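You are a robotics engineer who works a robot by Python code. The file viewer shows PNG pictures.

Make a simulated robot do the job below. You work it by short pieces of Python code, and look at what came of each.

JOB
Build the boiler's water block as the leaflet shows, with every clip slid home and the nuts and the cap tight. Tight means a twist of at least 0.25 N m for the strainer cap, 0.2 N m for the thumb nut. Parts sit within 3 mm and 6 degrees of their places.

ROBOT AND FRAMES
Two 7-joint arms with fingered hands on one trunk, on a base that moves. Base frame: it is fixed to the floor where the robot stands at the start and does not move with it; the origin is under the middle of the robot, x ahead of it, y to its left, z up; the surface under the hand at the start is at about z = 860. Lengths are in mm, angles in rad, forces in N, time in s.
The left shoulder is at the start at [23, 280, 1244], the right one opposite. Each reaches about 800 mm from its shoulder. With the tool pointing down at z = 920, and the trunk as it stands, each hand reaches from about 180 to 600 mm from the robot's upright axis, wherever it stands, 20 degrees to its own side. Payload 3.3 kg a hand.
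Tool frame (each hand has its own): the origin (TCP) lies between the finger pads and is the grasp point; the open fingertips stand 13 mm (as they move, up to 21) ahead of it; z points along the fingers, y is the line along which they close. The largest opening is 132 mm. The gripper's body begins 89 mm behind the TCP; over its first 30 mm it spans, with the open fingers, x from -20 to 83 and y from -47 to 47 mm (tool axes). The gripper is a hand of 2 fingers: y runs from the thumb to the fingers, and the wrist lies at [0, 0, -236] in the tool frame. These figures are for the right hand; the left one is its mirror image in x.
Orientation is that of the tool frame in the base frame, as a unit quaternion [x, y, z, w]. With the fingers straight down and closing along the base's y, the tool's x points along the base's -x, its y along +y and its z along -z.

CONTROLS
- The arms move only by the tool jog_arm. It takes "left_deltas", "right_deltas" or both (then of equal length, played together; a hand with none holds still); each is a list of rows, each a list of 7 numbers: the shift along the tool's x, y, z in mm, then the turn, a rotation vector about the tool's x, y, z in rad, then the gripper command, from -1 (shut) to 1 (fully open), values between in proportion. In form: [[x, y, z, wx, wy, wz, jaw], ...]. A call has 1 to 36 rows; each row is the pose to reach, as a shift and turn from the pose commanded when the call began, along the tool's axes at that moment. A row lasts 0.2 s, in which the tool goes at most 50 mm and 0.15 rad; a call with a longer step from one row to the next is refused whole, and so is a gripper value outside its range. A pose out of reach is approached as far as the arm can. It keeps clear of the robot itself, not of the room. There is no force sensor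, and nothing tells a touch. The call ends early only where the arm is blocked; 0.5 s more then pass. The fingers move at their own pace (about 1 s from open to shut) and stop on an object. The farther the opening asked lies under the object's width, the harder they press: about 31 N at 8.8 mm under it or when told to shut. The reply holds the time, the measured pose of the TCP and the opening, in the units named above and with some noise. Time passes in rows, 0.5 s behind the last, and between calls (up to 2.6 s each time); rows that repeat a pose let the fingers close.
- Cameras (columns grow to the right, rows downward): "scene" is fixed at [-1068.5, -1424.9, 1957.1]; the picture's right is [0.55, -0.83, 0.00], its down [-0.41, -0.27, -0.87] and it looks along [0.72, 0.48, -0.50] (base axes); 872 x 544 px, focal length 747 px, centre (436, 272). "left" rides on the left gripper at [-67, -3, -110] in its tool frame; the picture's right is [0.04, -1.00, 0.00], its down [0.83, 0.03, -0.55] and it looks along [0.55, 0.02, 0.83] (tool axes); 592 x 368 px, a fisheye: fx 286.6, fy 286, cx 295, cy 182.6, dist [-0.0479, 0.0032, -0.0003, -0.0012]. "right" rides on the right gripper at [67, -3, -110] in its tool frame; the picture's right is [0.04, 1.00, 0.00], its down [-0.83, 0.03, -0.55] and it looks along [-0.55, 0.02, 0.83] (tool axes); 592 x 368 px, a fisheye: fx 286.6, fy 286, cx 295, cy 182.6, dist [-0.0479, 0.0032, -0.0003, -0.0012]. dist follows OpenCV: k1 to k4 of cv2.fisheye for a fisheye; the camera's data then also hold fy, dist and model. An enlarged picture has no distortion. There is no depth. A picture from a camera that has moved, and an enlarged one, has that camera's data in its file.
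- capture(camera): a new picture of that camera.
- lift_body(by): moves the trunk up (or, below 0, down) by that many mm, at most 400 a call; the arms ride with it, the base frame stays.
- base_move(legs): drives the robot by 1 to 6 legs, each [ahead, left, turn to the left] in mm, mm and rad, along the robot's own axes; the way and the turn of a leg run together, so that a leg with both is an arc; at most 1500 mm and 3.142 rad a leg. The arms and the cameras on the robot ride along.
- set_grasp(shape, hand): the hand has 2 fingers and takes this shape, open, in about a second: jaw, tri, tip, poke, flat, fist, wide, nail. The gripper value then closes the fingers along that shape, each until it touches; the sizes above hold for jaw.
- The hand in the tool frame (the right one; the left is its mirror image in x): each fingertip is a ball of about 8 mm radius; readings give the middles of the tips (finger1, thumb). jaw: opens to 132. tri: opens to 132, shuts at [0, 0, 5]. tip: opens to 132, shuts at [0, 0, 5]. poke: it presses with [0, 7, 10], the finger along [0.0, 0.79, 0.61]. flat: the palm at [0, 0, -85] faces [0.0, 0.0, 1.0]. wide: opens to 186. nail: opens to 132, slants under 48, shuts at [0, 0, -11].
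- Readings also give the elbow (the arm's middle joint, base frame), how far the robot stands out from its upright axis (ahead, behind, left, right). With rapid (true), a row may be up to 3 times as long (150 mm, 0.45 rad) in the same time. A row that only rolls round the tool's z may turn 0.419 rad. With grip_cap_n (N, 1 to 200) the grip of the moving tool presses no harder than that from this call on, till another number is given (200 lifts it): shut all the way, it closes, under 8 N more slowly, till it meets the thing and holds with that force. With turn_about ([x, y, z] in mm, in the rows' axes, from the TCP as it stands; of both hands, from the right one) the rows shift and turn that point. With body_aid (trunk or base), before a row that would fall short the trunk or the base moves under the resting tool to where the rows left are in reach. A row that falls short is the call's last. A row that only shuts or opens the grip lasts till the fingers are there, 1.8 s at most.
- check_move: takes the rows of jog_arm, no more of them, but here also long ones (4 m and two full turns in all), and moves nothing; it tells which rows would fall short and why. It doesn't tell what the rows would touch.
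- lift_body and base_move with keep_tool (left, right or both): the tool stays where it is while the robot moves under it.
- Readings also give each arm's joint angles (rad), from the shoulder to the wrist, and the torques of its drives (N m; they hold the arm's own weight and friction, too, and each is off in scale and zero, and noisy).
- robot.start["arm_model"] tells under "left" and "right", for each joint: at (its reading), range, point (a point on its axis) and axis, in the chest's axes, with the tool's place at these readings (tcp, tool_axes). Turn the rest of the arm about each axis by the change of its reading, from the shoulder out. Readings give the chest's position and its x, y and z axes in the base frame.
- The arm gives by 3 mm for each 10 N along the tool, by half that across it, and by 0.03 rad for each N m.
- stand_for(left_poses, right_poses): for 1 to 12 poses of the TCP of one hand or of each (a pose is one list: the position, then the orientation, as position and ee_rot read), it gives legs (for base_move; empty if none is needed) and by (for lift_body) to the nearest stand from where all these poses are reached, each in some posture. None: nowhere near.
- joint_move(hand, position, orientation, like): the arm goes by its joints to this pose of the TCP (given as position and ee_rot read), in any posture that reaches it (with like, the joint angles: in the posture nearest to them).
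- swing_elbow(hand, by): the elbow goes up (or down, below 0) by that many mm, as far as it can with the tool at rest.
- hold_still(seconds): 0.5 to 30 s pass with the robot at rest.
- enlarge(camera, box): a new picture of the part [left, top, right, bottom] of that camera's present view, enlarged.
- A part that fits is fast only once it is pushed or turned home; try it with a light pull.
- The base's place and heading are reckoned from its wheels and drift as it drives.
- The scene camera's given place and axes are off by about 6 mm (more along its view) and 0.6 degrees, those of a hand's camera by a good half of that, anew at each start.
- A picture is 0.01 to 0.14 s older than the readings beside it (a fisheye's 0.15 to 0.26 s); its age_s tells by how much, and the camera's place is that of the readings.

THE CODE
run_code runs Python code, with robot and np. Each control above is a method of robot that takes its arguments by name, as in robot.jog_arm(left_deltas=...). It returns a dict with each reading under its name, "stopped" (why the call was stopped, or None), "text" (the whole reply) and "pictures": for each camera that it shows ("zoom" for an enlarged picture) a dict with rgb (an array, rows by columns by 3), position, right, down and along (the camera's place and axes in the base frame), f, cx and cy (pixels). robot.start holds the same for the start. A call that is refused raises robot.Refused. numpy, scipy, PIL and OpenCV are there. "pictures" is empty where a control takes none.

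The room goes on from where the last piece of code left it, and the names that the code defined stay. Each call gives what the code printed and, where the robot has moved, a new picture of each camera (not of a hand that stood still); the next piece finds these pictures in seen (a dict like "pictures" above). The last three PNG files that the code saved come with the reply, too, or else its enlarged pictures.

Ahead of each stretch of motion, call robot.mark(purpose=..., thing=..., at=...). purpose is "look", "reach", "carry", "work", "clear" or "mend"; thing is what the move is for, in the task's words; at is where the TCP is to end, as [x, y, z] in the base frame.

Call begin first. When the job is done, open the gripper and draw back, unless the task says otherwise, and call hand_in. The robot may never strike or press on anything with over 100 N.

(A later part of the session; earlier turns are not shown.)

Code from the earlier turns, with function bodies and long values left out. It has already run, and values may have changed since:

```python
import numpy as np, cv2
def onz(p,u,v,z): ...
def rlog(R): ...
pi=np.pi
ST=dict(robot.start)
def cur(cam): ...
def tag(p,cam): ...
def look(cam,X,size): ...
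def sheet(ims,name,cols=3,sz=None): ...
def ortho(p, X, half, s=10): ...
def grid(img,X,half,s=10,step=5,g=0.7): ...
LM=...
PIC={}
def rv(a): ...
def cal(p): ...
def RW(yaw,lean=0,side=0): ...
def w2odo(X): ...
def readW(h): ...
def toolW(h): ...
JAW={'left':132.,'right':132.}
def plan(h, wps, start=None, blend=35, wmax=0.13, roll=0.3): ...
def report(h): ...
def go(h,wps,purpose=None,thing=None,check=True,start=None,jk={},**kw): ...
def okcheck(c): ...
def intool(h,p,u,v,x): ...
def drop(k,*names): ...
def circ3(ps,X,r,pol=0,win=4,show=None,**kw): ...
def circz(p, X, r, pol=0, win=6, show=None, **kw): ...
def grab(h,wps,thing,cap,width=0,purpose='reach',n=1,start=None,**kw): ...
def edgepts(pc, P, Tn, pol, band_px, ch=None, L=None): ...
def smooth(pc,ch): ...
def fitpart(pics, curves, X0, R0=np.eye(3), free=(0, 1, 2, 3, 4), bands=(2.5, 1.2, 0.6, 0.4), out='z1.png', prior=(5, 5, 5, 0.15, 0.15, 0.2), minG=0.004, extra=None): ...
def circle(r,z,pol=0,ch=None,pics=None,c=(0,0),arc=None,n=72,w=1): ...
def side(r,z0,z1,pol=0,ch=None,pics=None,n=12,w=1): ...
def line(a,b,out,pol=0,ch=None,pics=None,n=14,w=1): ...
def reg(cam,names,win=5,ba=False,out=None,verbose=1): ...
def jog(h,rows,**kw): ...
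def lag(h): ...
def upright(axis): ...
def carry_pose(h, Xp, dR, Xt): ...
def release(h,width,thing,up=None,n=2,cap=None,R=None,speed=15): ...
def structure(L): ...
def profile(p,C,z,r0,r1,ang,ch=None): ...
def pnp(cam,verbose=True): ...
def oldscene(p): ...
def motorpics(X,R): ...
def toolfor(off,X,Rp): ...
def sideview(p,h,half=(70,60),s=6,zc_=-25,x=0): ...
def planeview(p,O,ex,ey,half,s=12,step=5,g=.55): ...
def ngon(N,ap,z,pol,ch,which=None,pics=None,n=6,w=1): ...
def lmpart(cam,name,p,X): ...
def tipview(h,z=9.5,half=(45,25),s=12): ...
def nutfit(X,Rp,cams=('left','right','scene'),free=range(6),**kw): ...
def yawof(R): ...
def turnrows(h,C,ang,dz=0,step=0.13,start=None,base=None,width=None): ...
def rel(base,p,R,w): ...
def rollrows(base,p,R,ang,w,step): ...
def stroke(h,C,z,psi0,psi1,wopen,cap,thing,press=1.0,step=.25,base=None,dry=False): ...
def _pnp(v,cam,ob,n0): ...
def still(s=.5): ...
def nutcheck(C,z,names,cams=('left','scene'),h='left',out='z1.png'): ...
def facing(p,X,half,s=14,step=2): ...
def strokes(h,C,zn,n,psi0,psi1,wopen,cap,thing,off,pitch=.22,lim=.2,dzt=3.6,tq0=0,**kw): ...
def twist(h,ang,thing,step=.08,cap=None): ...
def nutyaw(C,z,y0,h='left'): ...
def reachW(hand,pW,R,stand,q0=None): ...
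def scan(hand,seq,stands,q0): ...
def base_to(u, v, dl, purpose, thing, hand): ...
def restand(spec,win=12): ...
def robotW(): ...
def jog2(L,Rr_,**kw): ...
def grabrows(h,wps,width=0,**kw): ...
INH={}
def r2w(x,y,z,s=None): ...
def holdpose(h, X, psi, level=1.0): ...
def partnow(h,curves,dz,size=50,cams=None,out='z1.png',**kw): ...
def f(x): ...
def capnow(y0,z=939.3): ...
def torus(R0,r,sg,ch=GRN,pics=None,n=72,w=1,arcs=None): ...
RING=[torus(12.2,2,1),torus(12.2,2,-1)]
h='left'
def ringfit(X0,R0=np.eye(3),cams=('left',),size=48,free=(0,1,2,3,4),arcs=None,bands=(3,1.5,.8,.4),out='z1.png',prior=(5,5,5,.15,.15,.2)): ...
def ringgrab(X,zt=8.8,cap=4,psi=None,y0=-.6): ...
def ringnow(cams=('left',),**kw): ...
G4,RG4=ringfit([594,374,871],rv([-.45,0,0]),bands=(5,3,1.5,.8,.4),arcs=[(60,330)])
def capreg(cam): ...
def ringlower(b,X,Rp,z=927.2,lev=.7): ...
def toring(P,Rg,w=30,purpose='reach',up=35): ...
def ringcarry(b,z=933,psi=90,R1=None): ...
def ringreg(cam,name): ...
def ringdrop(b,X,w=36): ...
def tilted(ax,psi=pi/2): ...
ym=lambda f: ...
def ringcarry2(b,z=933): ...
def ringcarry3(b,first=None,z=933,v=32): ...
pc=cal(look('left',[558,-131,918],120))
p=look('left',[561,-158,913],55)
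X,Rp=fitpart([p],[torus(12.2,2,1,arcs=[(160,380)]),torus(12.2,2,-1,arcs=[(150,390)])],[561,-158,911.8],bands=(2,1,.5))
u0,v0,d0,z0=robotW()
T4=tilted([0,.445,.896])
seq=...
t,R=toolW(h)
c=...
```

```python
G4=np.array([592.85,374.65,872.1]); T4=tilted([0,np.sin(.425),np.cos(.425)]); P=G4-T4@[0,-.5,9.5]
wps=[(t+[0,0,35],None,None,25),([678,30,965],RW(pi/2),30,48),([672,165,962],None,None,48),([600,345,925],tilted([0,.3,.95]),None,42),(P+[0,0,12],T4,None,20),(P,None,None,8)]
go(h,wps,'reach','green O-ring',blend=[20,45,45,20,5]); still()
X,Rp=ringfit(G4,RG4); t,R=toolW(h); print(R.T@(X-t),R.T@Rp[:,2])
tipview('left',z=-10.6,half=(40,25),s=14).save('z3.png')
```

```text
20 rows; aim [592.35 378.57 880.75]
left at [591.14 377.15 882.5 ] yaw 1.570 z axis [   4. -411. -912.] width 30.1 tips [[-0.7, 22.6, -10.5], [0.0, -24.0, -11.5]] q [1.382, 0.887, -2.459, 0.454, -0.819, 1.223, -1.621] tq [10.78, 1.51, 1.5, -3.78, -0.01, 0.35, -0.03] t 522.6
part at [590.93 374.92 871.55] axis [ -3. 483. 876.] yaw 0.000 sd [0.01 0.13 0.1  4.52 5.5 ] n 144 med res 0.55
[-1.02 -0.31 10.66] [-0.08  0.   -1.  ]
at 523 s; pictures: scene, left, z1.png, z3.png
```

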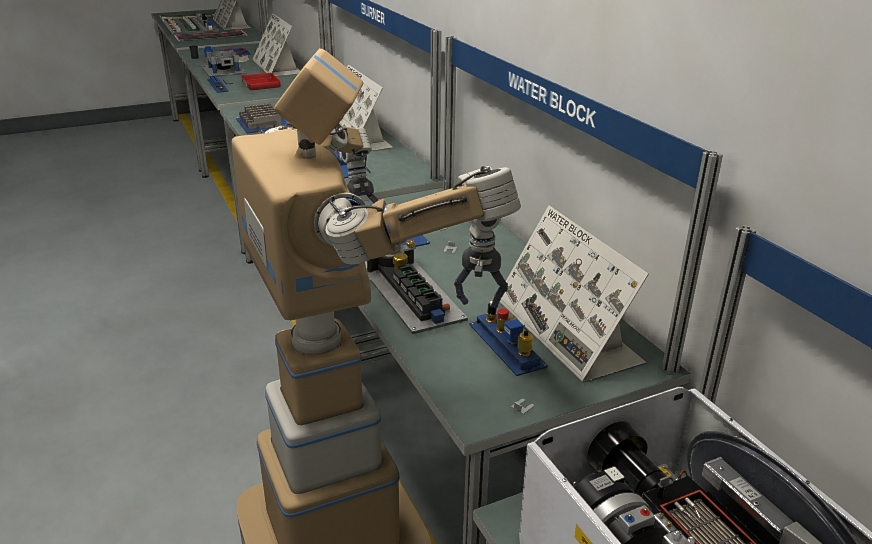

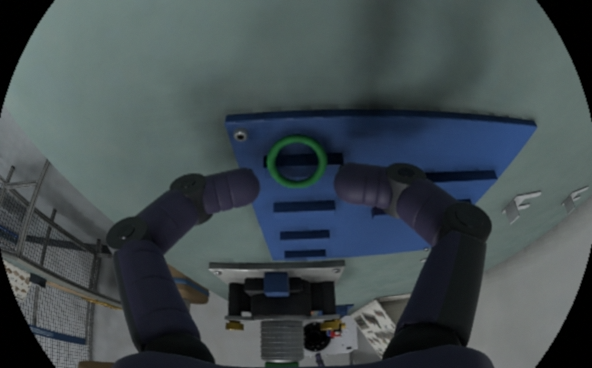

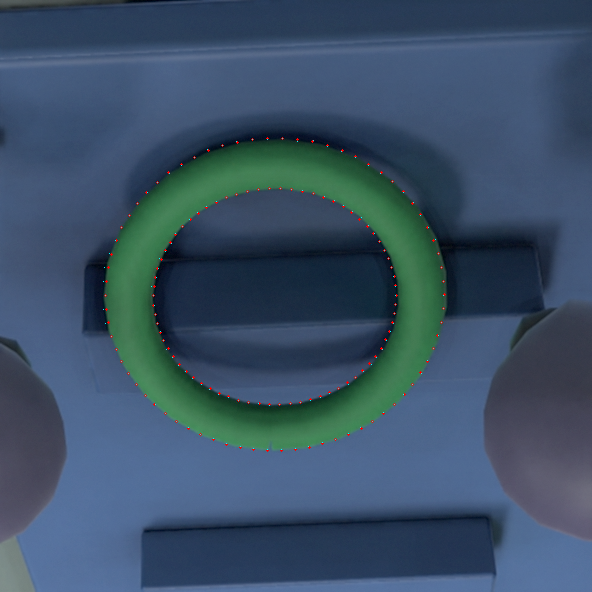

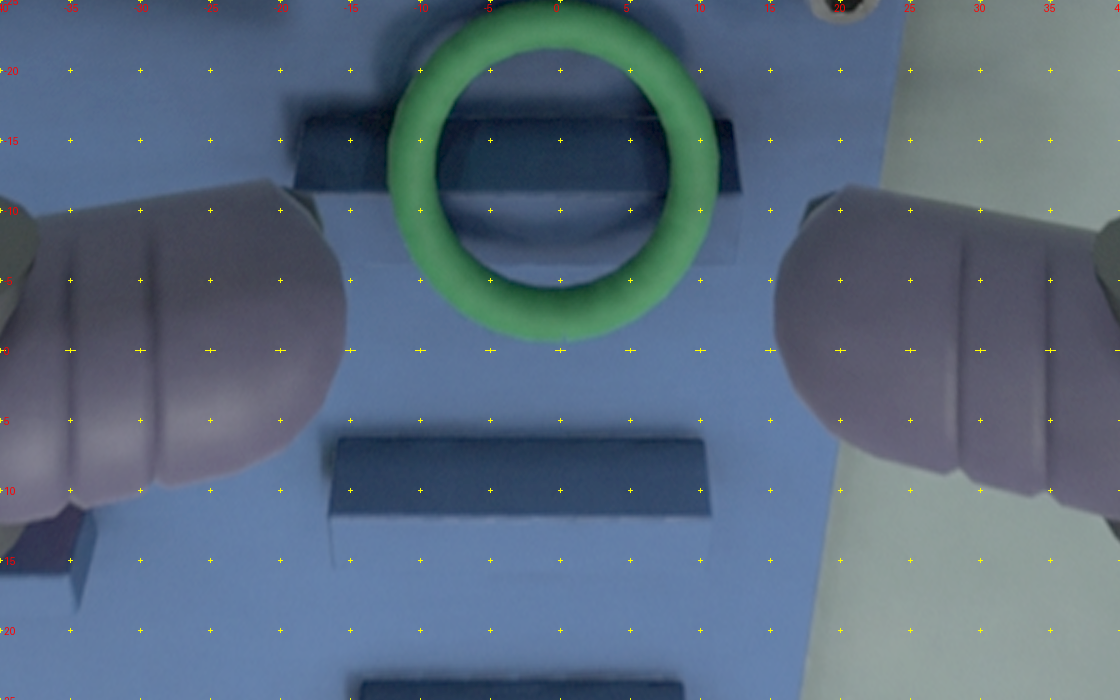

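```python
LM['g4']=G4.copy(); p=look('left',G4,48); Xs,_=fitpart([p],RING,X,Rp,out=None); lmpart('left','g4',p,Xs)
reg('left',['tS1'],out='z2.png')
X,Rp=fitpart([p,PIC['H','g4']],RING,G4,RG4); t,R=toolW(h); print(R.T@(X-t),R.T@Rp[:,2])
X1,_=ringfit(X,Rp,out=None); print(R.T@(X1-t))
tipview('left',z=-10.6,half=(40,25),s=14).save('z3.png')
```

```text
part at [590.93 374.92 871.55] axis [ -3. 484. 875.] yaw 0.000 sd [0.01 0.14 0.1  4.52 5.51] n 144 med res 0.52
tS1 [-1.88  1.  ] r1.64 q0.03  | 
pnp left [ 1.26 -0.74  0.06 -0.59 -1.14  5.28] {'g4': 0.3, 'tS1': 0.3}
toolW [592.03 378.89 881.  ] z [   6. -413. -910.] read [591.06 377.09 882.5 ]
part at [592.82 374.56 872.02] axis [ -8. 459. 888.] yaw 0.000 sd [0.01 0.02 0.02 2.1  3.2 ] n 288 med res 0.52
[ 0.23 -0.74  9.97] [-0.05  0.   -1.  ]
part at [592.91 374.26 871.82] axis [ -6. 484. 875.] yaw 0.000 sd [0.01 0.13 0.1  4.46 5.38] n 144 med res 0.53
[ 0.42 -0.82 10.28]
at 523 s; pictures: z2.png, z1.png, z3.png
```

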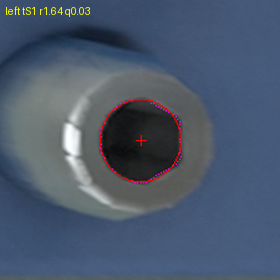

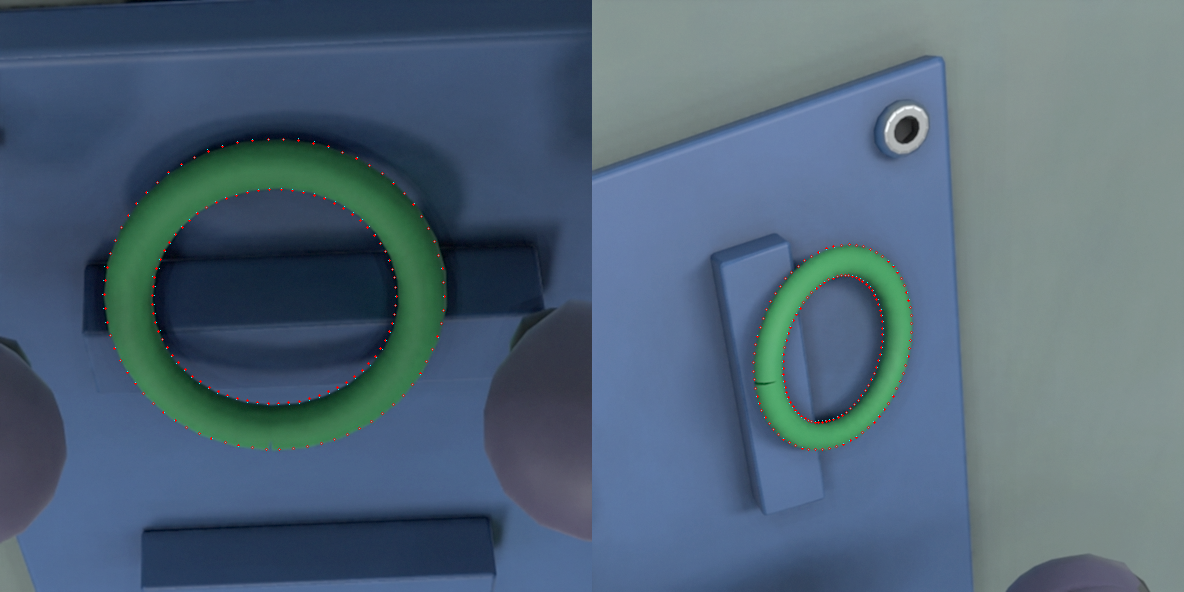

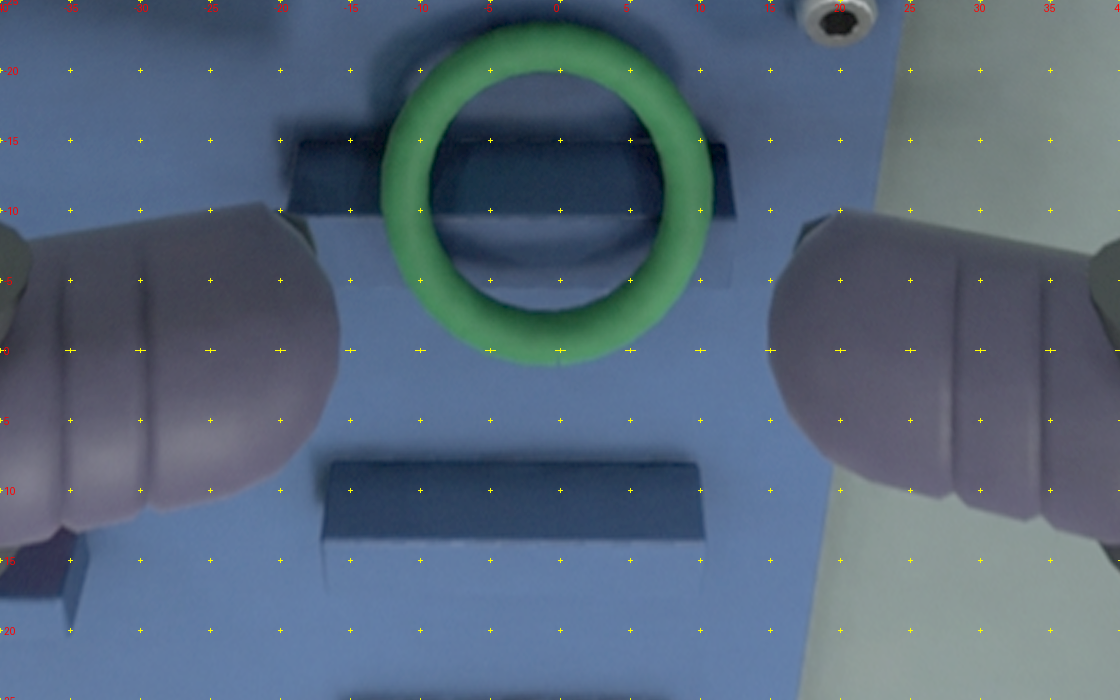

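```python
Xr=(X+X1)/2; P=Xr-R@[-0.3,0.9,-3.7]; print(P)
grab(h,[(P-R[:,2]*9,None,26,3),(P,None,None,3.5)],'green O-ring',5,purpose='reach',n=2,blend=1)
still(); report(h); INH[h]=(np.array([0,-.5,-1.8]),np.diag([1,-1,-1.]))
reg('left',['tS1']); X,Rp=ringnow(); lag(h); tipview('left',z=-2,half=(40,25),s=14).save('z3.png')
```

```text
[593.79 372.6  868.68]
10 rows; aim [593.79 372.6  868.68]
left at [593.98 370.42 870.8 ] yaw 1.568 z axis [   2. -412. -911.] width 22.8 tips [[0.0, 18.7, -10.3], [-0.6, -19.4, -11.5]] q [1.353, 0.88, -2.416, 0.461, -0.812, 1.19, -1.613] tq [10.26, 1.51, 1.5, -3.57, 0.07, 0.25, 0.0] t 525.7
left at [594.06 370.47 870.8 ] yaw 1.568 z axis [   2. -412. -911.] width 22.8 tips [[0.0, 18.7, -10.3], [-0.6, -19.4, -11.5]] q [1.353, 0.88, -2.417, 0.461, -0.812, 1.19, -1.613] tq [10.23, 1.55, 1.76, -3.79, 0.01, 0.16, 0.0] t 526.2
tS1 [ 0.38 -1.38] r1.64 q0.03  | 
pnp left [-0.13  0.61 -0.43  0.57 -0.05 -4.99] {'tS1': 0.0}
toolW [593.18 371.2  869.38] z [   0. -412. -911.] read [594.06 370.47 870.8 ]
part at [593.5  373.78 871.01] axis [  2. 469. 883.] yaw -1.579 sd [0.02 0.22 0.16 5.68 5.11] n 100 med res 0.50
in hand [-1.68 -0.31 -2.55] [ -63.   -1. -998.]
actual-commanded [-0.39  0.14 -0.41] [-4.75 -1.49 -6.75]
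at 526 s; pictures: scene, left, z1.png, z3.png
```

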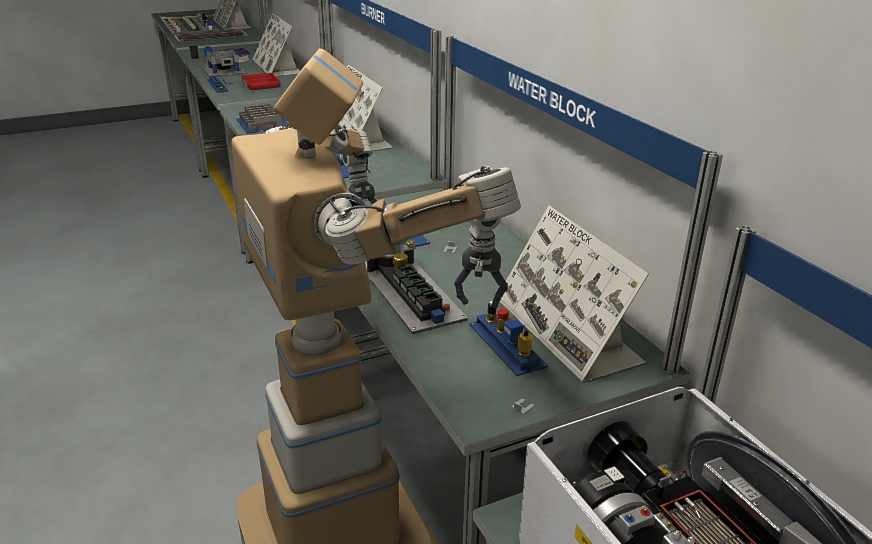

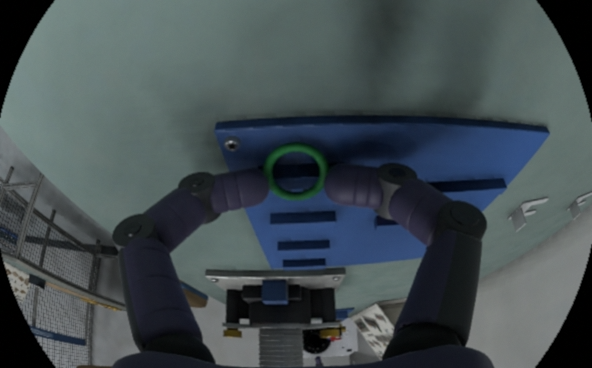

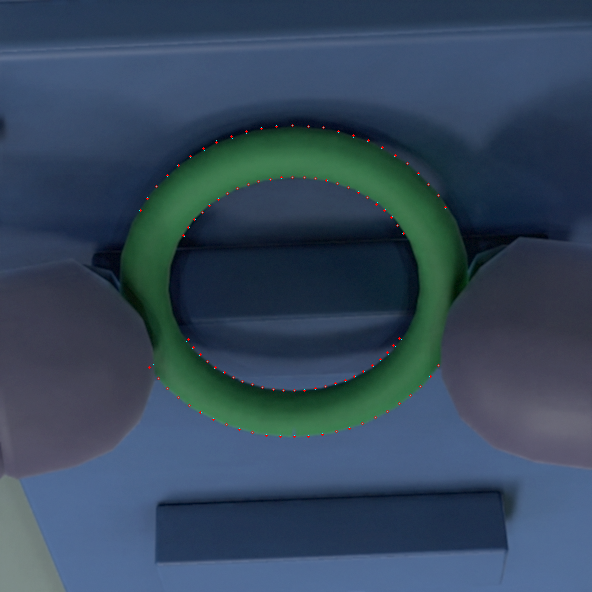

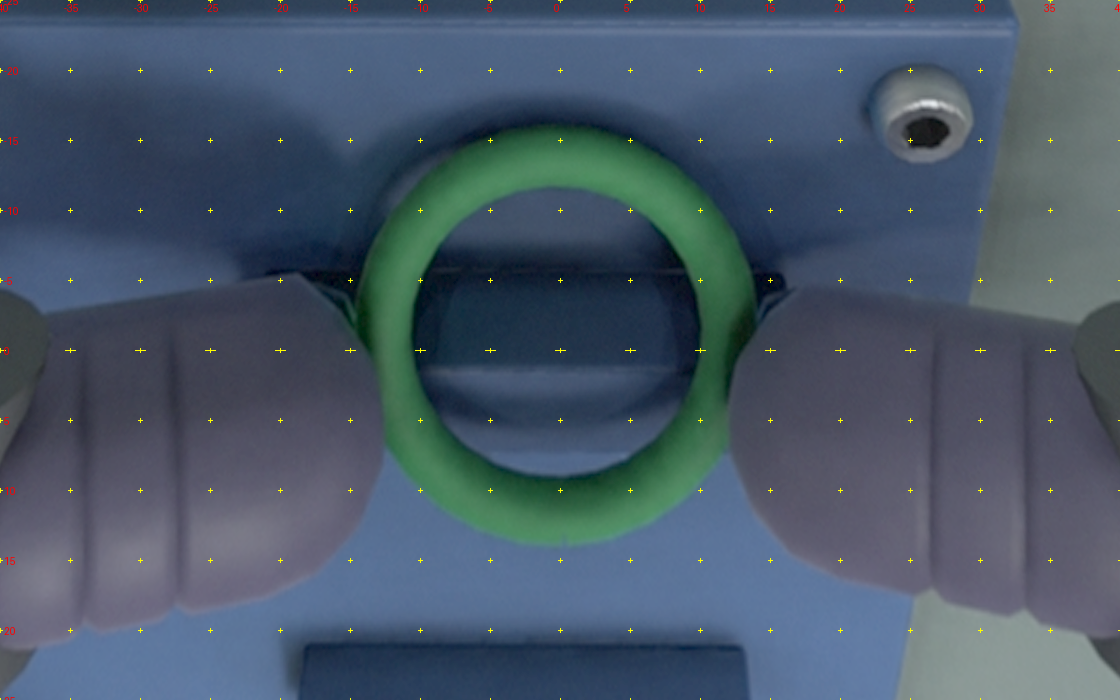

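```python
t,R=toolW(h)
go(h,[(t-R[:,2]*3,None,None,1.2),(t-R[:,2]*8+[0,-1,3],None,None,4),(t+[12,-12,24],RW(pi/2),None,8)],'carry','green O-ring',blend=[0,3],wmax=.07); still(1.0); report(h)
reg('left',['tS1','tS2']); X,Rp=ringnow(); tipview('left',z=-2,half=(40,25),s=14).save('z3.png')
```

```text
13 rows; aim [605.18 359.2  893.38]
left at [605.89 359.26 892.9 ] yaw 1.579 z axis [    0.     0. -1000.] width 0.3 tips [[0.3, 5.8, -10.6], [-0.6, -8.4, -12.6]] q [1.569, 1.119, -1.95, 1.222, -1.197, 0.124, -1.436] tq [9.59, -0.66, 5.18, -1.96, 0.02, -0.11, 0.01] t 529.8
left at [605.93 359.4  892.9 ] yaw 1.579 z axis [    0.     0. -1000.] width 0.3 tips [[0.3, 5.8, -10.6], [-0.6, -8.4, -12.6]] q [1.569, 1.119, -1.95, 1.222, -1.197, 0.124, -1.436] tq [10.2, -0.39, 5.0, -1.55, 0.0, -0.1, 0.0] t 530.8
tS1 [0.3  0.01] r1.68 q0.00  | tS2 [-2.44  3.51] r1.49 q0.09 DROPPED | 
pnp left [-0.21 -0.04  0.05 -0.04  0.17 -1.17] {'tS1': 0.0}
toolW [606.74 360.08 892.68] z [    1.     2. -1000.] read [605.93 359.4  892.9 ]
Traceback (most recent call last):
  File "code133", line 8, in ringnow
    X,Rp=ringfit(X,Rp,cams=cams,arcs=[(a+28,a+152),(a+208,a+332)],**kw); INH[h]=(R.T@(X-t),R.T@Rp); print('in hand',INH[h][0],(INH[h][1][:,2]*1000).round(0)); return X,Rp
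         ~~~~~~~^^^^^^^^^^^^^^^^^^^^^^^^^^^^^^^^^^^^^^^^^^^^^^^^^^^^^^^
  File "code131", line 9, in ringfit
    return fitpart([look(c,X0,size) for c in cams],cur_,X0,R0,free=free,bands=bands,out=out,prior=prior)
  File "code33", line 41, in fitpart
    s=least_squares(f,xx[free],x_scale=np.array([1,1,1,.03,.03,.03])[free]); X,R,xx=pose_(s.x)
  File "code33", line 39, in f
    r=np.concatenate(o); k=max(1.0,band*1.5); r=np.sign(r)*k*np.sqrt(np.log1p((r/k)**2))
ValueError: need at least one array to concatenate
at 531 s; pictures: scene, left, 1453_zoom.png, 1454_zoom.png, 1455_zoom.png
```

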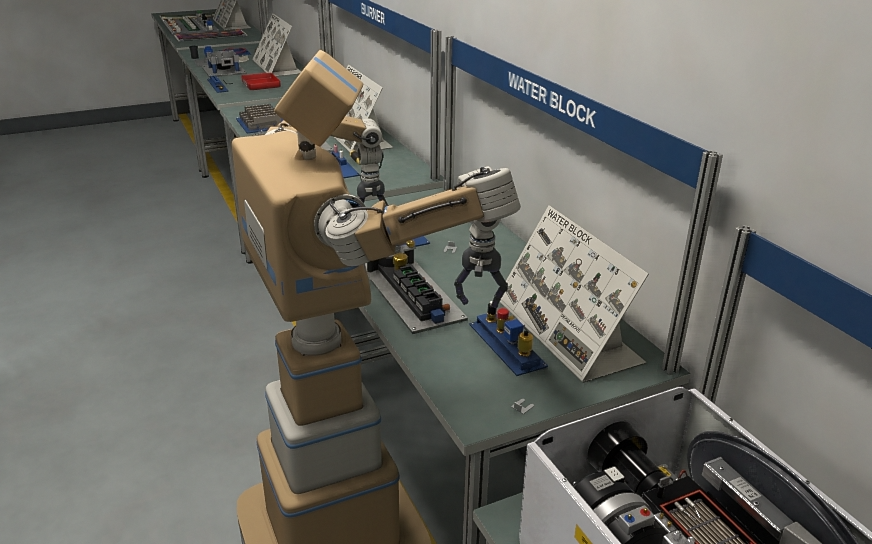

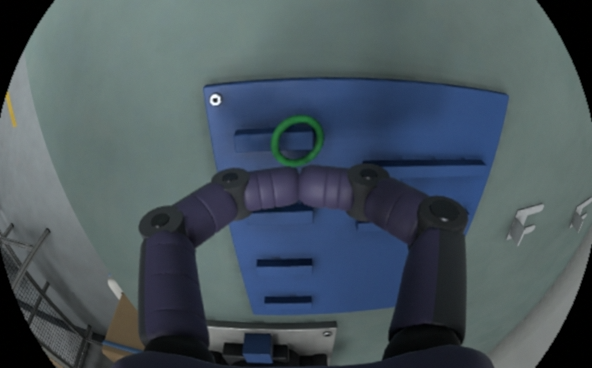

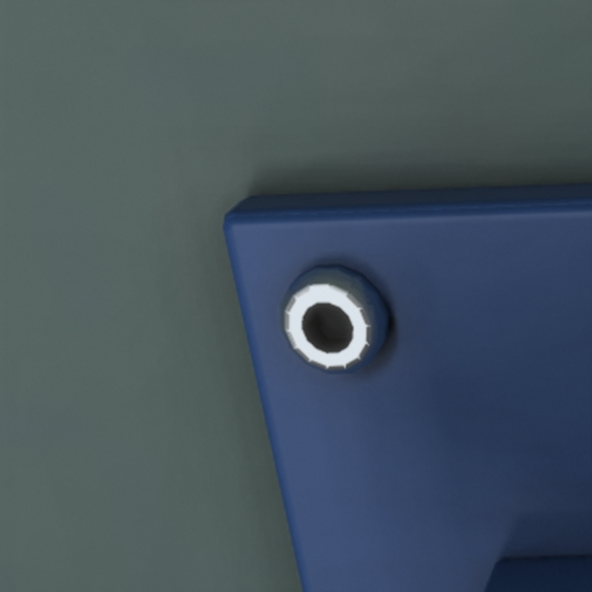

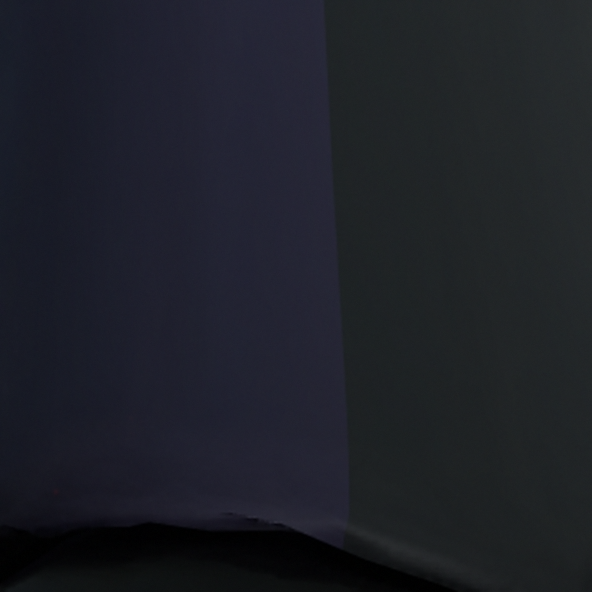

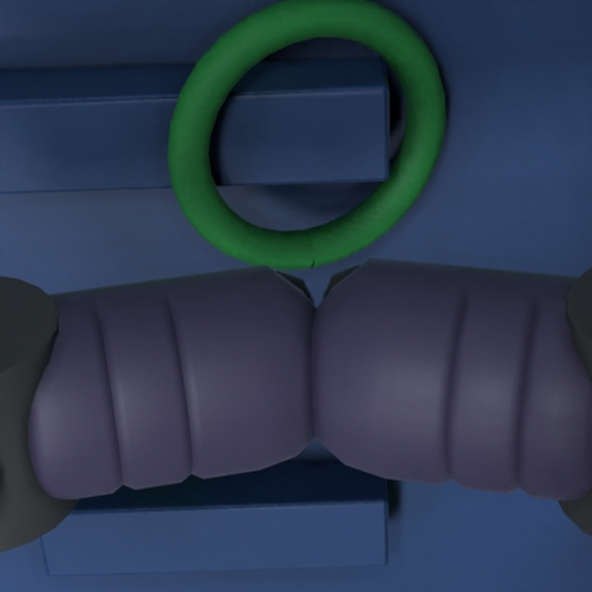

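```python
pc=cal(tag(cur('left'),'left')); X0=onz(pc,298,141,870); print(X0)
G6,RG6=ringfit(X0,rv([0,.3,0]),size=55,bands=(5,3,1.5,.8,.4)); PIC['L','g6']=look('left',G6,55)
T6=tilted(RG6[:,2],pi); print(T6[:,2])
for f_ in(1,.7):
    T6=tilted(RG6[:,2]*[f_,f_,1],pi); scan('left',[('h',G6-T6[:,2]*12,T6),('p',G6,T6)],[robotW()],ST['left_joint angles'])
```

```text
[608.33 365.15 870.  ]
part at [608.49 365.36 871.14] axis [343. -17. 939.] yaw 0.006 sd [0.01 0.09 0.19 4.1  4.19] n 144 med res 0.56
[-0.34  0.02 -0.94]
(np.float64(242.01732862829692), np.float64(-197.2904996853712), np.float64(-0.004773233682303032), 38.90000000000009) h:33(e0.44 w-1.28 r-0.1) p:32(e0.43 w-1.25 r-0.0)
(np.float64(242.01732862829692), np.float64(-197.2904996853712), np.float64(-0.004773233682303032), 38.90000000000009) h:5(e0.42 w-1.22 r-0.0) p:4(e0.41 w-1.18 r-0.0)
at 531 s; pictures: z1.png
```

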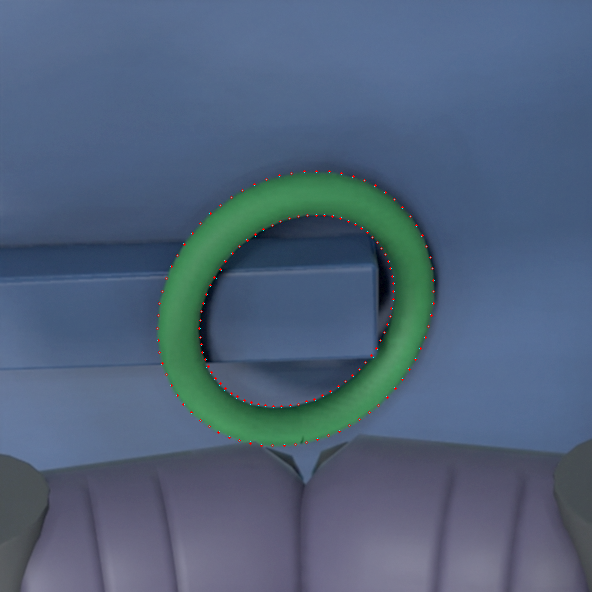

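```python
T6=tilted([.33,-.01,.944],pi)
seq=[('h',G6-T6[:,2]*25,T6),('p',G6,T6),('up',[615,360,900],pi*.9),('behind',[678,100,962],pi/2),('b4h',[561,-212,960],pi/2),('b4',[561,-212,925],pi/2)]
scan('left',seq,[(268,-182,0,39),(250,-165,-.12,39),(255,-150,-.15,39),(255,-135,-.2,39)],ST['left_joint angles'])
print(ST['stands out'],ST['right_elbow'])
```

```text
(268, -182, 0, 39) h:4(e0.46 w-1.34 r-0.1) p:1(e0.44 w-1.28 r-0.1) up:0(e1.33 w-1.27 r-0.2) behind:0(e1.60 w-1.41 r-0.6) b4h:0(e1.44 w-1.41 r0.2) b4:0(e1.40 w-1.35 r0.1)
(250, -165, -0.12, 39) h:0(e0.71 w-1.42 r-0.0) p:0(e0.74 w-1.36 r0.0) up:0(e1.48 w-1.21 r-0.0) behind:0(e1.71 w-1.33 r-0.5) b4h:0(e1.46 w-1.36 r0.2) b4:0(e1.41 w-1.31 r0.2)
(255, -150, -0.15, 39) h:0(e0.95 w-1.41 r0.1) p:0(e0.97 w-1.35 r0.1) up:0(e1.60 w-1.21 r0.0) behind:0(e1.79 w-1.31 r-0.4) b4h:0(e1.44 w-1.34 r0.3) b4:0(e1.40 w-1.29 r0.3)
(255, -135, -0.2, 39) h:0(e1.13 w-1.41 r0.2) p:0(e1.14 w-1.34 r0.2) up:0(e1.70 w-1.22 r0.1) behind:0(e1.86 w-1.32 r-0.3) b4h:0(e1.44 w-1.33 r0.3) b4:0(e1.39 w-1.28 r0.3)
[430.0, 297.0, 646.0, 463.0] [118.6, -770.0, 1378.9]
at 531 s; pictures: none, as the robot has not moved
```

```python
base_to(252,-152,-.15,'mend','green O-ring','left')
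restand({'left':['tS1','sNL','sFL'],'right':['sNR','sFR','rS1']})
```

```text
leg [ 6.46 45.97 -0.14] robot at [ 249.98 -152.84    0.  ] heading -0.14077323368230305 chest 1282.1
left at [692.66 345.77 893.9 ] yaw 1.433 z axis [    2.    -1. -1000.] width 0.3 tips [[0.3, 5.8, -10.6], [-0.6, -8.4, -12.6]] q [1.569, 1.121, -1.95, 1.222, -1.197, 0.124, -1.436] tq [9.56, -0.6, 5.05, -1.16, -0.06, -0.1, 0.03] t 532.7
right at [ 573.56 -414.69 1011.3 ] yaw 0.805 z axis [    5.     7. -1000.] width 55.9 tips [[0.8, 36.6, 4.4], [-0.9, -37.9, 4.9]] q [1.984, 0.499, -1.995, 1.991, -1.216, 0.227, 0.511] tq [12.81, -0.93, 4.34, -1.52, -0.05, 0.0, 0.01] t 532.7
left tS1 [ 0.81 -1.11] r1.63 q0.03  | left sNL [-11.34   8.66] r2.17 q0.18 DROPPED | left sFL [ 0.44 -1.79] r2.33 q0.04  | right sNR [0.69 0.29] r2.36 q0.00  | right sFR [0.81 0.21] r2.30 q0.00  | right rS1 [0.79 0.25] r1.55 q0.01  | 
drift [ 0.7  -2.81 12.99  0.  ] rms 0.25
pnp left [-0.06  0.48 -0.08  0.88  0.09  0.93] {'tS1': 0.0, 'sFL': 0.0}
pnp right [-0.07 -0.58 -0.07 -0.59  0.01 -0.04] {'sNR': 0.0, 'sFR': 0.3, 'rS1': 0.3}
at 533 s; pictures: scene, right, left, z1.png
```

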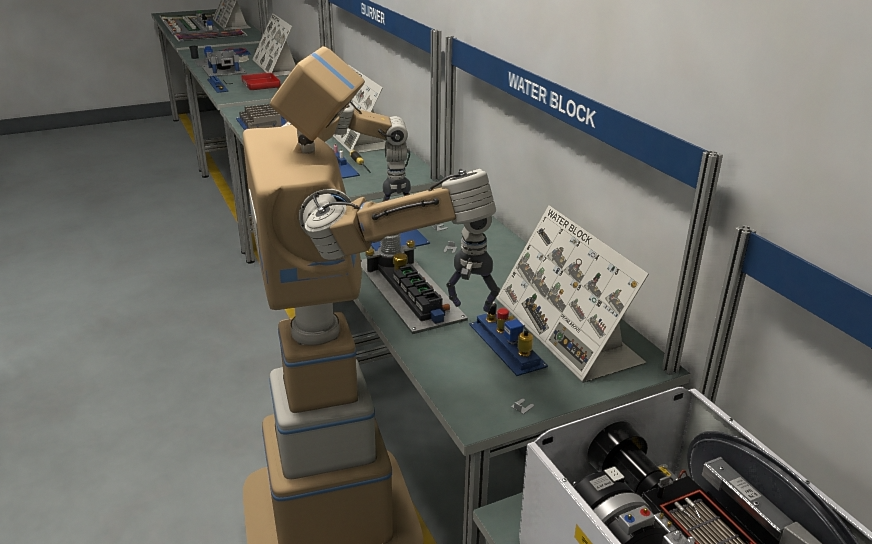

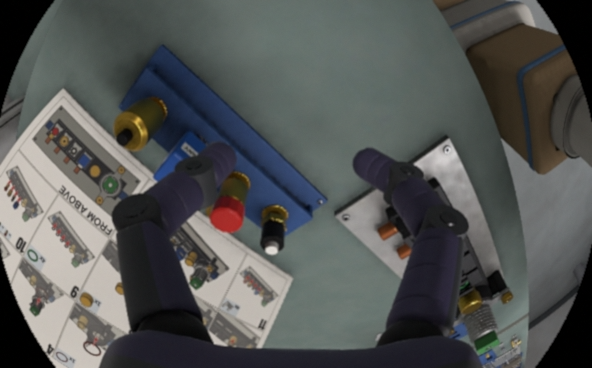

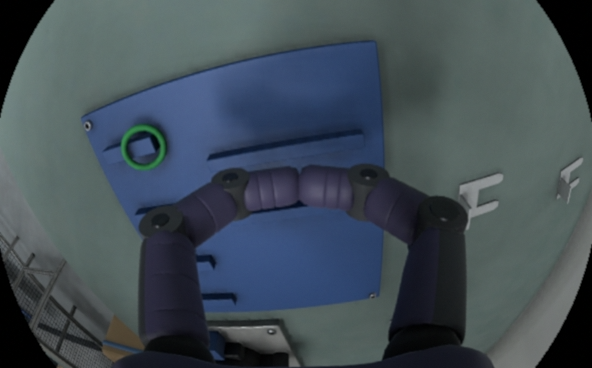

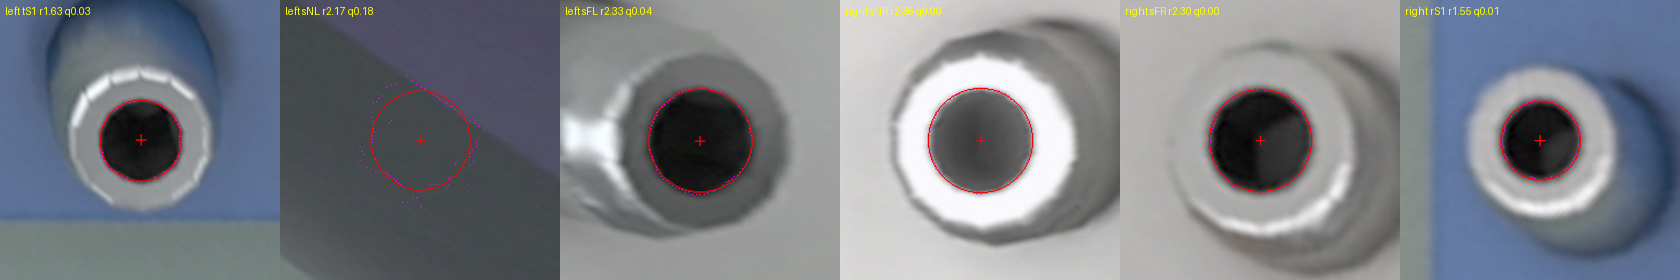

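```python
reg('left',['tS2'])
PIC['M','g6']=look('left',G6,55); G6,RG6=fitpart([PIC['M','g6'],PIC['L','g6']],RING,G6,RG6,out=None)
for k,X_ in dict(clip2=[810,274,860],clip3=[940,267,860]).items(): PIC['M',k]=look('left',X_,85)
for k,X_ in dict(f1=[681,-331,915],f2=[681,-386,915],f3=[681,-444,915],f4=[681,-499,915]).items(): PIC['M',k]=look('right',X_,100)
T6=tilted(RG6[:,2],pi); P=G6-T6@[.7,-.5,8]
t,R=toolW(h); ym=lambda f:rv(rlog(T6@R.T)*f)@R
go(h,[([640,358,905],ym(.7),30,12),(P-T6[:,2]*14,T6,None,12),(P,None,None,7)],'mend','green O-ring',blend=[15,6]); still()
LM['g4']=G6.copy(); p=look('left',G6,48); Xs,_=fitpart([p],RING,G6,RG6,bands=(4,2,1,.5),out=None); lmpart('left','g4',p,Xs)
reg('left',['tS1','tS2'],out='z2.png')
X,Rp=fitpart([p,PIC['L','g6'],PIC['M','g6']],RING,G6,RG6); t,R=toolW(h); print(R.T@(X-t),R.T@Rp[:,2])
X1,_=ringfit(X,Rp,out=None); print(R.T@(X1-t))
tipview('left',z=-10.6,half=(40,25),s=14).save('z3.png')
```

```text
tS2 [0.05 0.24] r1.59 q0.03  | 
pnp left [-0.12  0.38  0.05  1.21 -0.64  0.58] {'tS1': 0.2, 'sFL': 0.4, 'tS2': 0.3}
toolW [691.82 346.03 892.85] z [    2.     1. -1000.] read [691.83 346.42 893.9 ]
part at [608.49 365.28 870.86] axis [338. -16. 941.] yaw 0.006 sd [0.01 0.02 0.04 2.82 3.01] n 288 med res 0.64
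18 rows; aim [610.53 364.65 878.61]
left at [609.62 365.02 877.8 ] yaw 3.139 z axis [-341.   16. -940.] width 27.8 tips [[-0.2, 22.8, -11.5], [0.2, -22.8, -11.7]] q [1.534, 0.963, -2.155, 0.976, -1.382, 0.361, 0.133] tq [10.91, -0.16, 3.52, -2.11, -0.5, -0.09, -0.02] t 536.6
part at [608.02 365.54 870.09] axis [337. -16. 941.] yaw 0.006 sd [0.03 0.02 0.17 4.43 3.88] n 144 med res 0.63
tS1 [-0.22  0.34] r1.66 q0.00  | tS2 [-0.98  0.19] r1.61 q0.00  | 
pnp left [ 0.56 -0.5   0.51  1.13  1.01  2.38] {'g4': 0.8, 'tS1': 0.7, 'tS2': 0.2}
toolW [610.87 364.59 877.6 ] z [-342.   14. -940.] read [609.9  364.96 877.9 ]
part at [608.44 365.24 870.76] axis [339. -15. 941.] yaw 0.005 sd [0.01 0.01 0.03 2.37 1.89] n 432 med res 0.69
[ 0.06 -0.55  7.27] [-0.  0. -1.]
part at [608.45 365.24 870.59] axis [338. -16. 941.] yaw 0.006 sd [0.03 0.02 0.17 4.39 3.88] n 144 med res 0.58
[ 0.12 -0.55  7.43]
at 537 s; pictures: scene, left, z2.png, z1.png, z3.png
```

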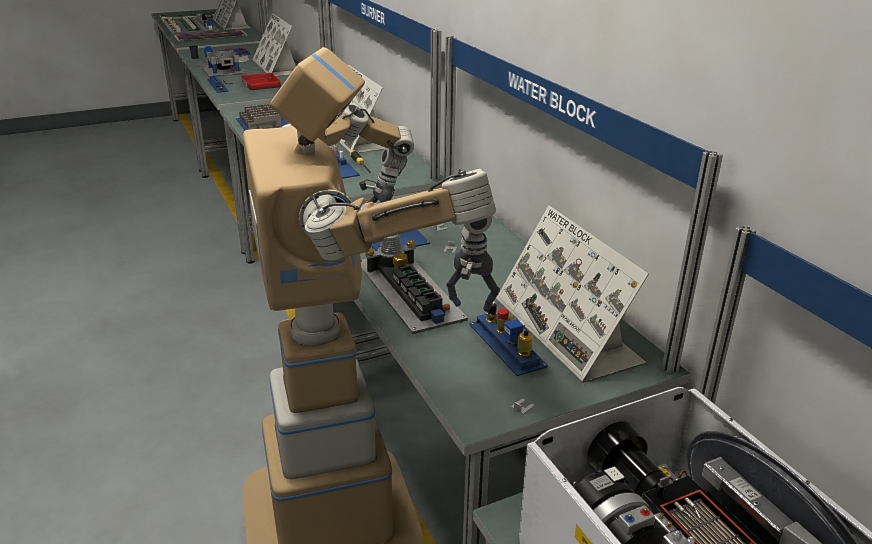

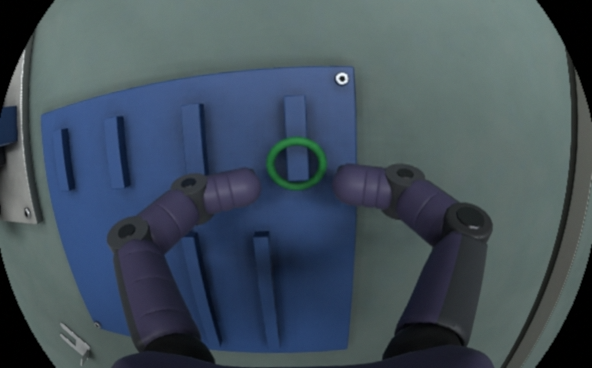

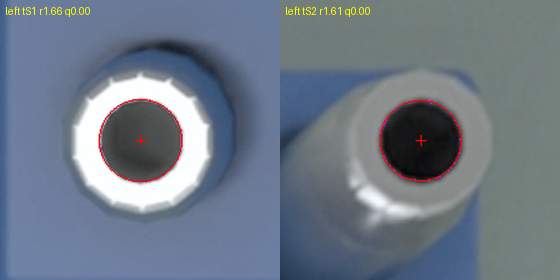

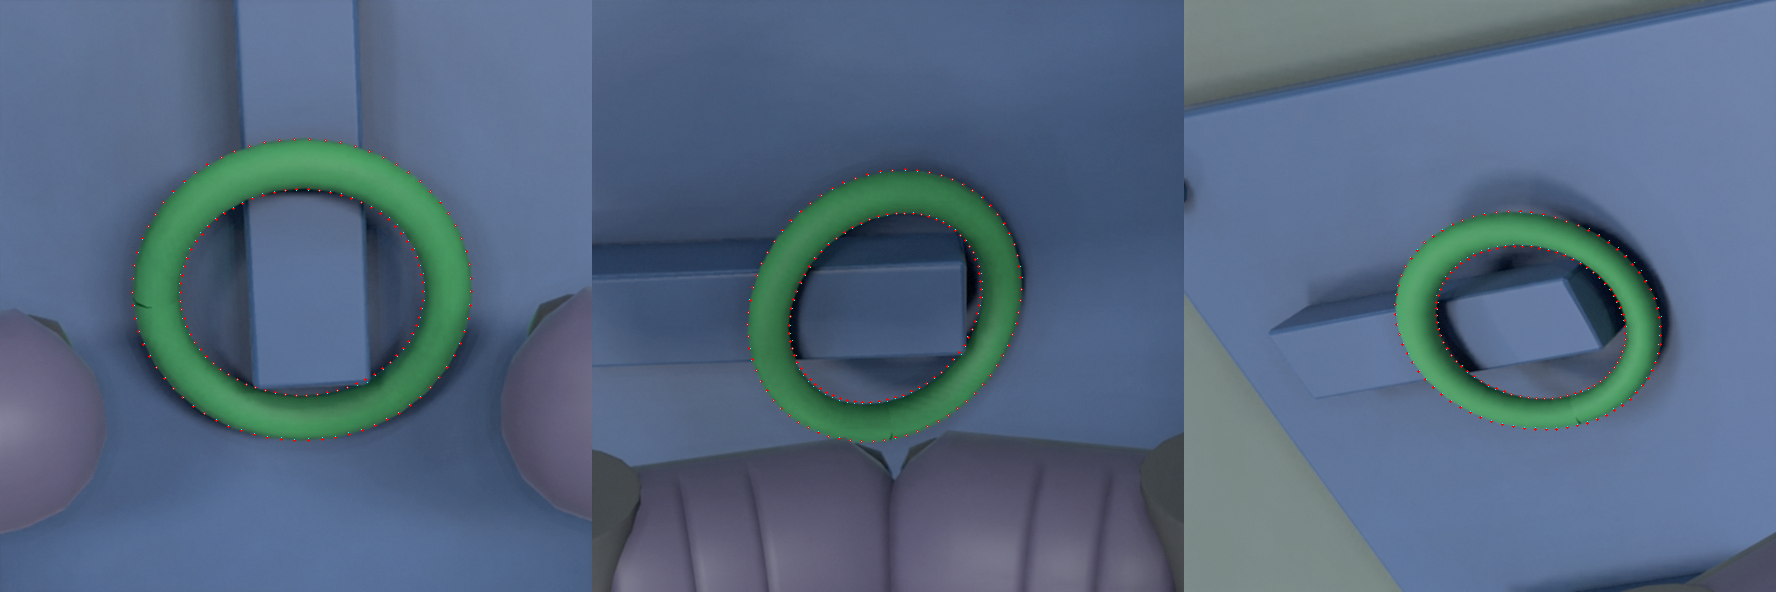

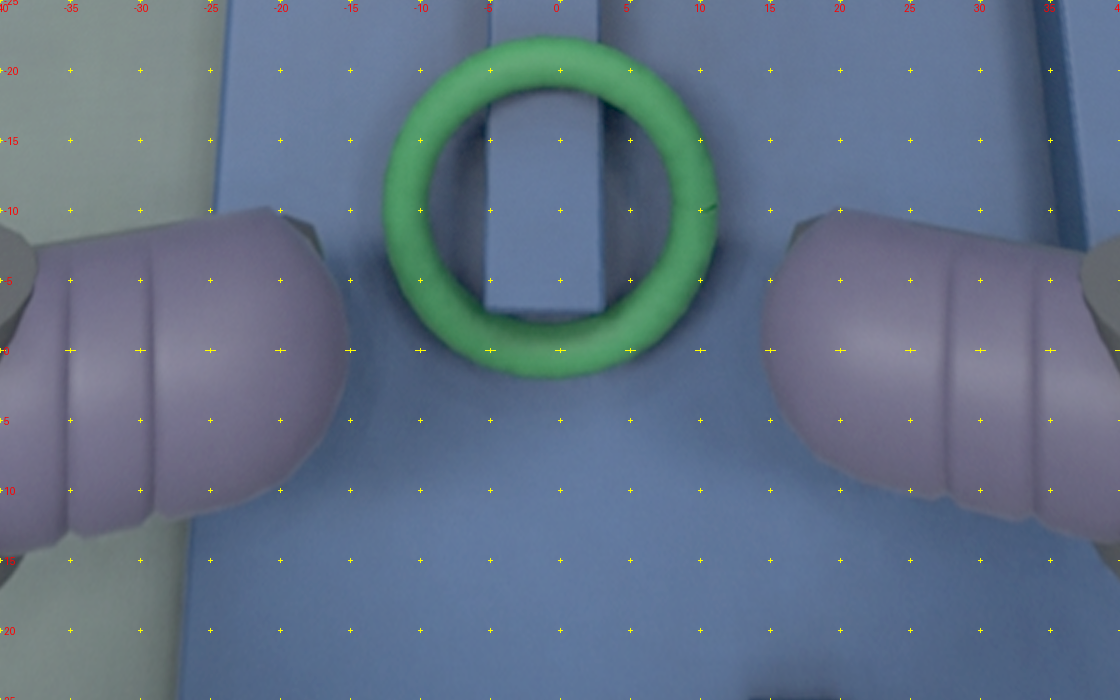

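```python
Xr=(X+X1)/2; P=Xr-R@[0.5,-.5,-3.0]
go(h,[(P,None,None,3.5)],'mend','green O-ring'); still()
reg('left',['tS1','tS2']); INH[h]=(np.array([.5,-.5,-3.]),toolW(h)[1].T@Rp); X,Rp=ringnow(); t,R=toolW(h); print(R.T@(Xr-t))
```

```text
5 rows; aim [606.95 364.78 868.02]
left at [605.62 364.98 869.3 ] yaw 3.138 z axis [-339.   15. -941.] width 27.8 tips [[-0.2, 22.8, -11.5], [0.2, -22.8, -11.7]] q [1.508, 0.97, -2.147, 0.986, -1.358, 0.353, 0.145] tq [10.09, 1.03, 3.86, -1.97, -0.49, -0.12, 0.04] t 538.3
tS1 [-1.08  1.01] r1.68 q0.00  | tS2 [-0.82  0.03] r1.61 q0.01  | 
pnp left [ 1.02 -0.86 -0.51 -0.18 -0.32  1.66] {'tS1': 0.1, 'tS2': 0.0}
toolW [606.89 364.66 868.07] z [-338.   13. -941.] read [605.62 364.98 869.5 ]
part at [608.37 365.34 869.66] axis [328. -15. 944.] yaw 0.005 sd [0.06 0.02 0.28 4.52 5.41] n 99 med res 0.56
in hand [ 0.86 -0.71 -1.99] [  -11.     2. -1000.]
[ 0.59 -0.62 -2.96]
at 539 s; pictures: scene, left, z1.png
```

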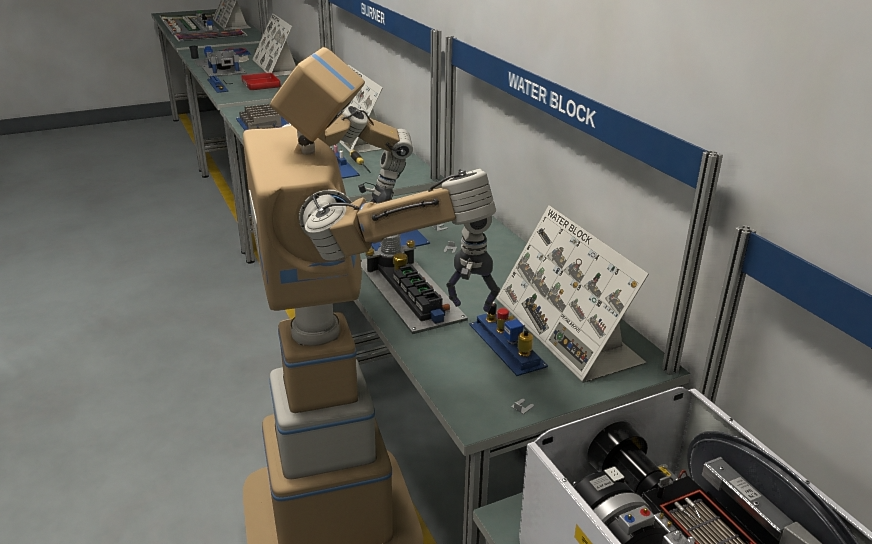

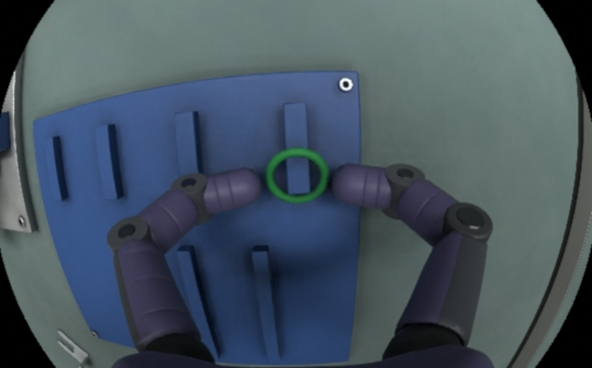

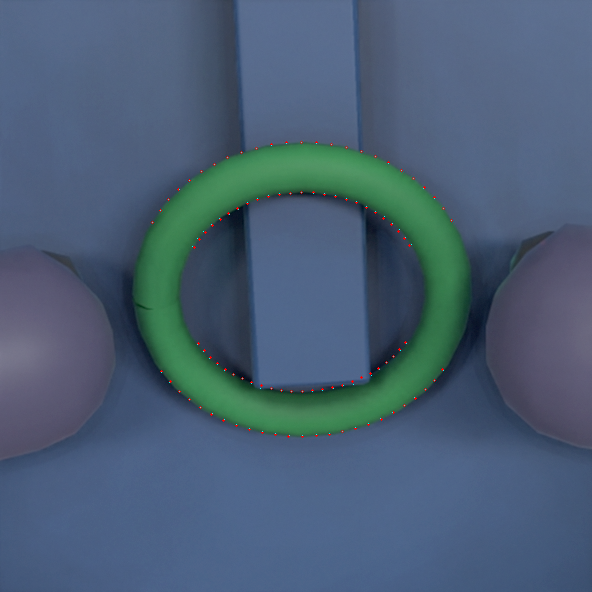

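```python
robot.mark(purpose='mend',thing='green O-ring',at=[float(x) for x in w2odo(t)])
rows=[[0,0,0,0,0,0,-1]]*2+[[0,0,-.5*k,0,0,0,-1] for k in range(1,6)]
jog(h,rows,grip_cap_n=5); JAW[h]=0; still(); report(h)
reg('left',['tS1','tS2']); X,Rp=ringnow(); tipview('left',z=-2,half=(40,25),s=14).save('z3.png')
```

```text
left at [606.55 365.57 871.1 ] yaw 3.138 z axis [-338.   13. -941.] width 23.3 tips [[-0.4, 20.3, -10.9], [0.3, -20.6, -12.2]] q [1.517, 0.969, -2.147, 0.984, -1.367, 0.353, 0.143] tq [9.99, 0.05, 3.34, -2.58, -0.61, -0.08, 0.01] t 541.4
tS1 [-0.97  0.18] r1.67 q0.00  | tS2 [-1.21  0.58] r1.60 q0.01  | 
pnp left [ 0.86 -0.16  0.08 -0.33 -0.8  -0.32] {'tS1': 0.0, 'tS2': 0.0}
toolW [608.2  364.12 871.09] z [-341.   13. -940.] read [606.55 365.57 871.1 ]
part at [609.62 364.47 872.25] axis [329. -33. 944.] yaw 0.012 sd [0.06 0.02 0.28 4.45 5.37] n 100 med res 0.50
in hand [ 0.94 -0.37 -1.57] [  -13.    20. -1000.]
at 541 s; pictures: scene, left, z1.png, z3.png
```

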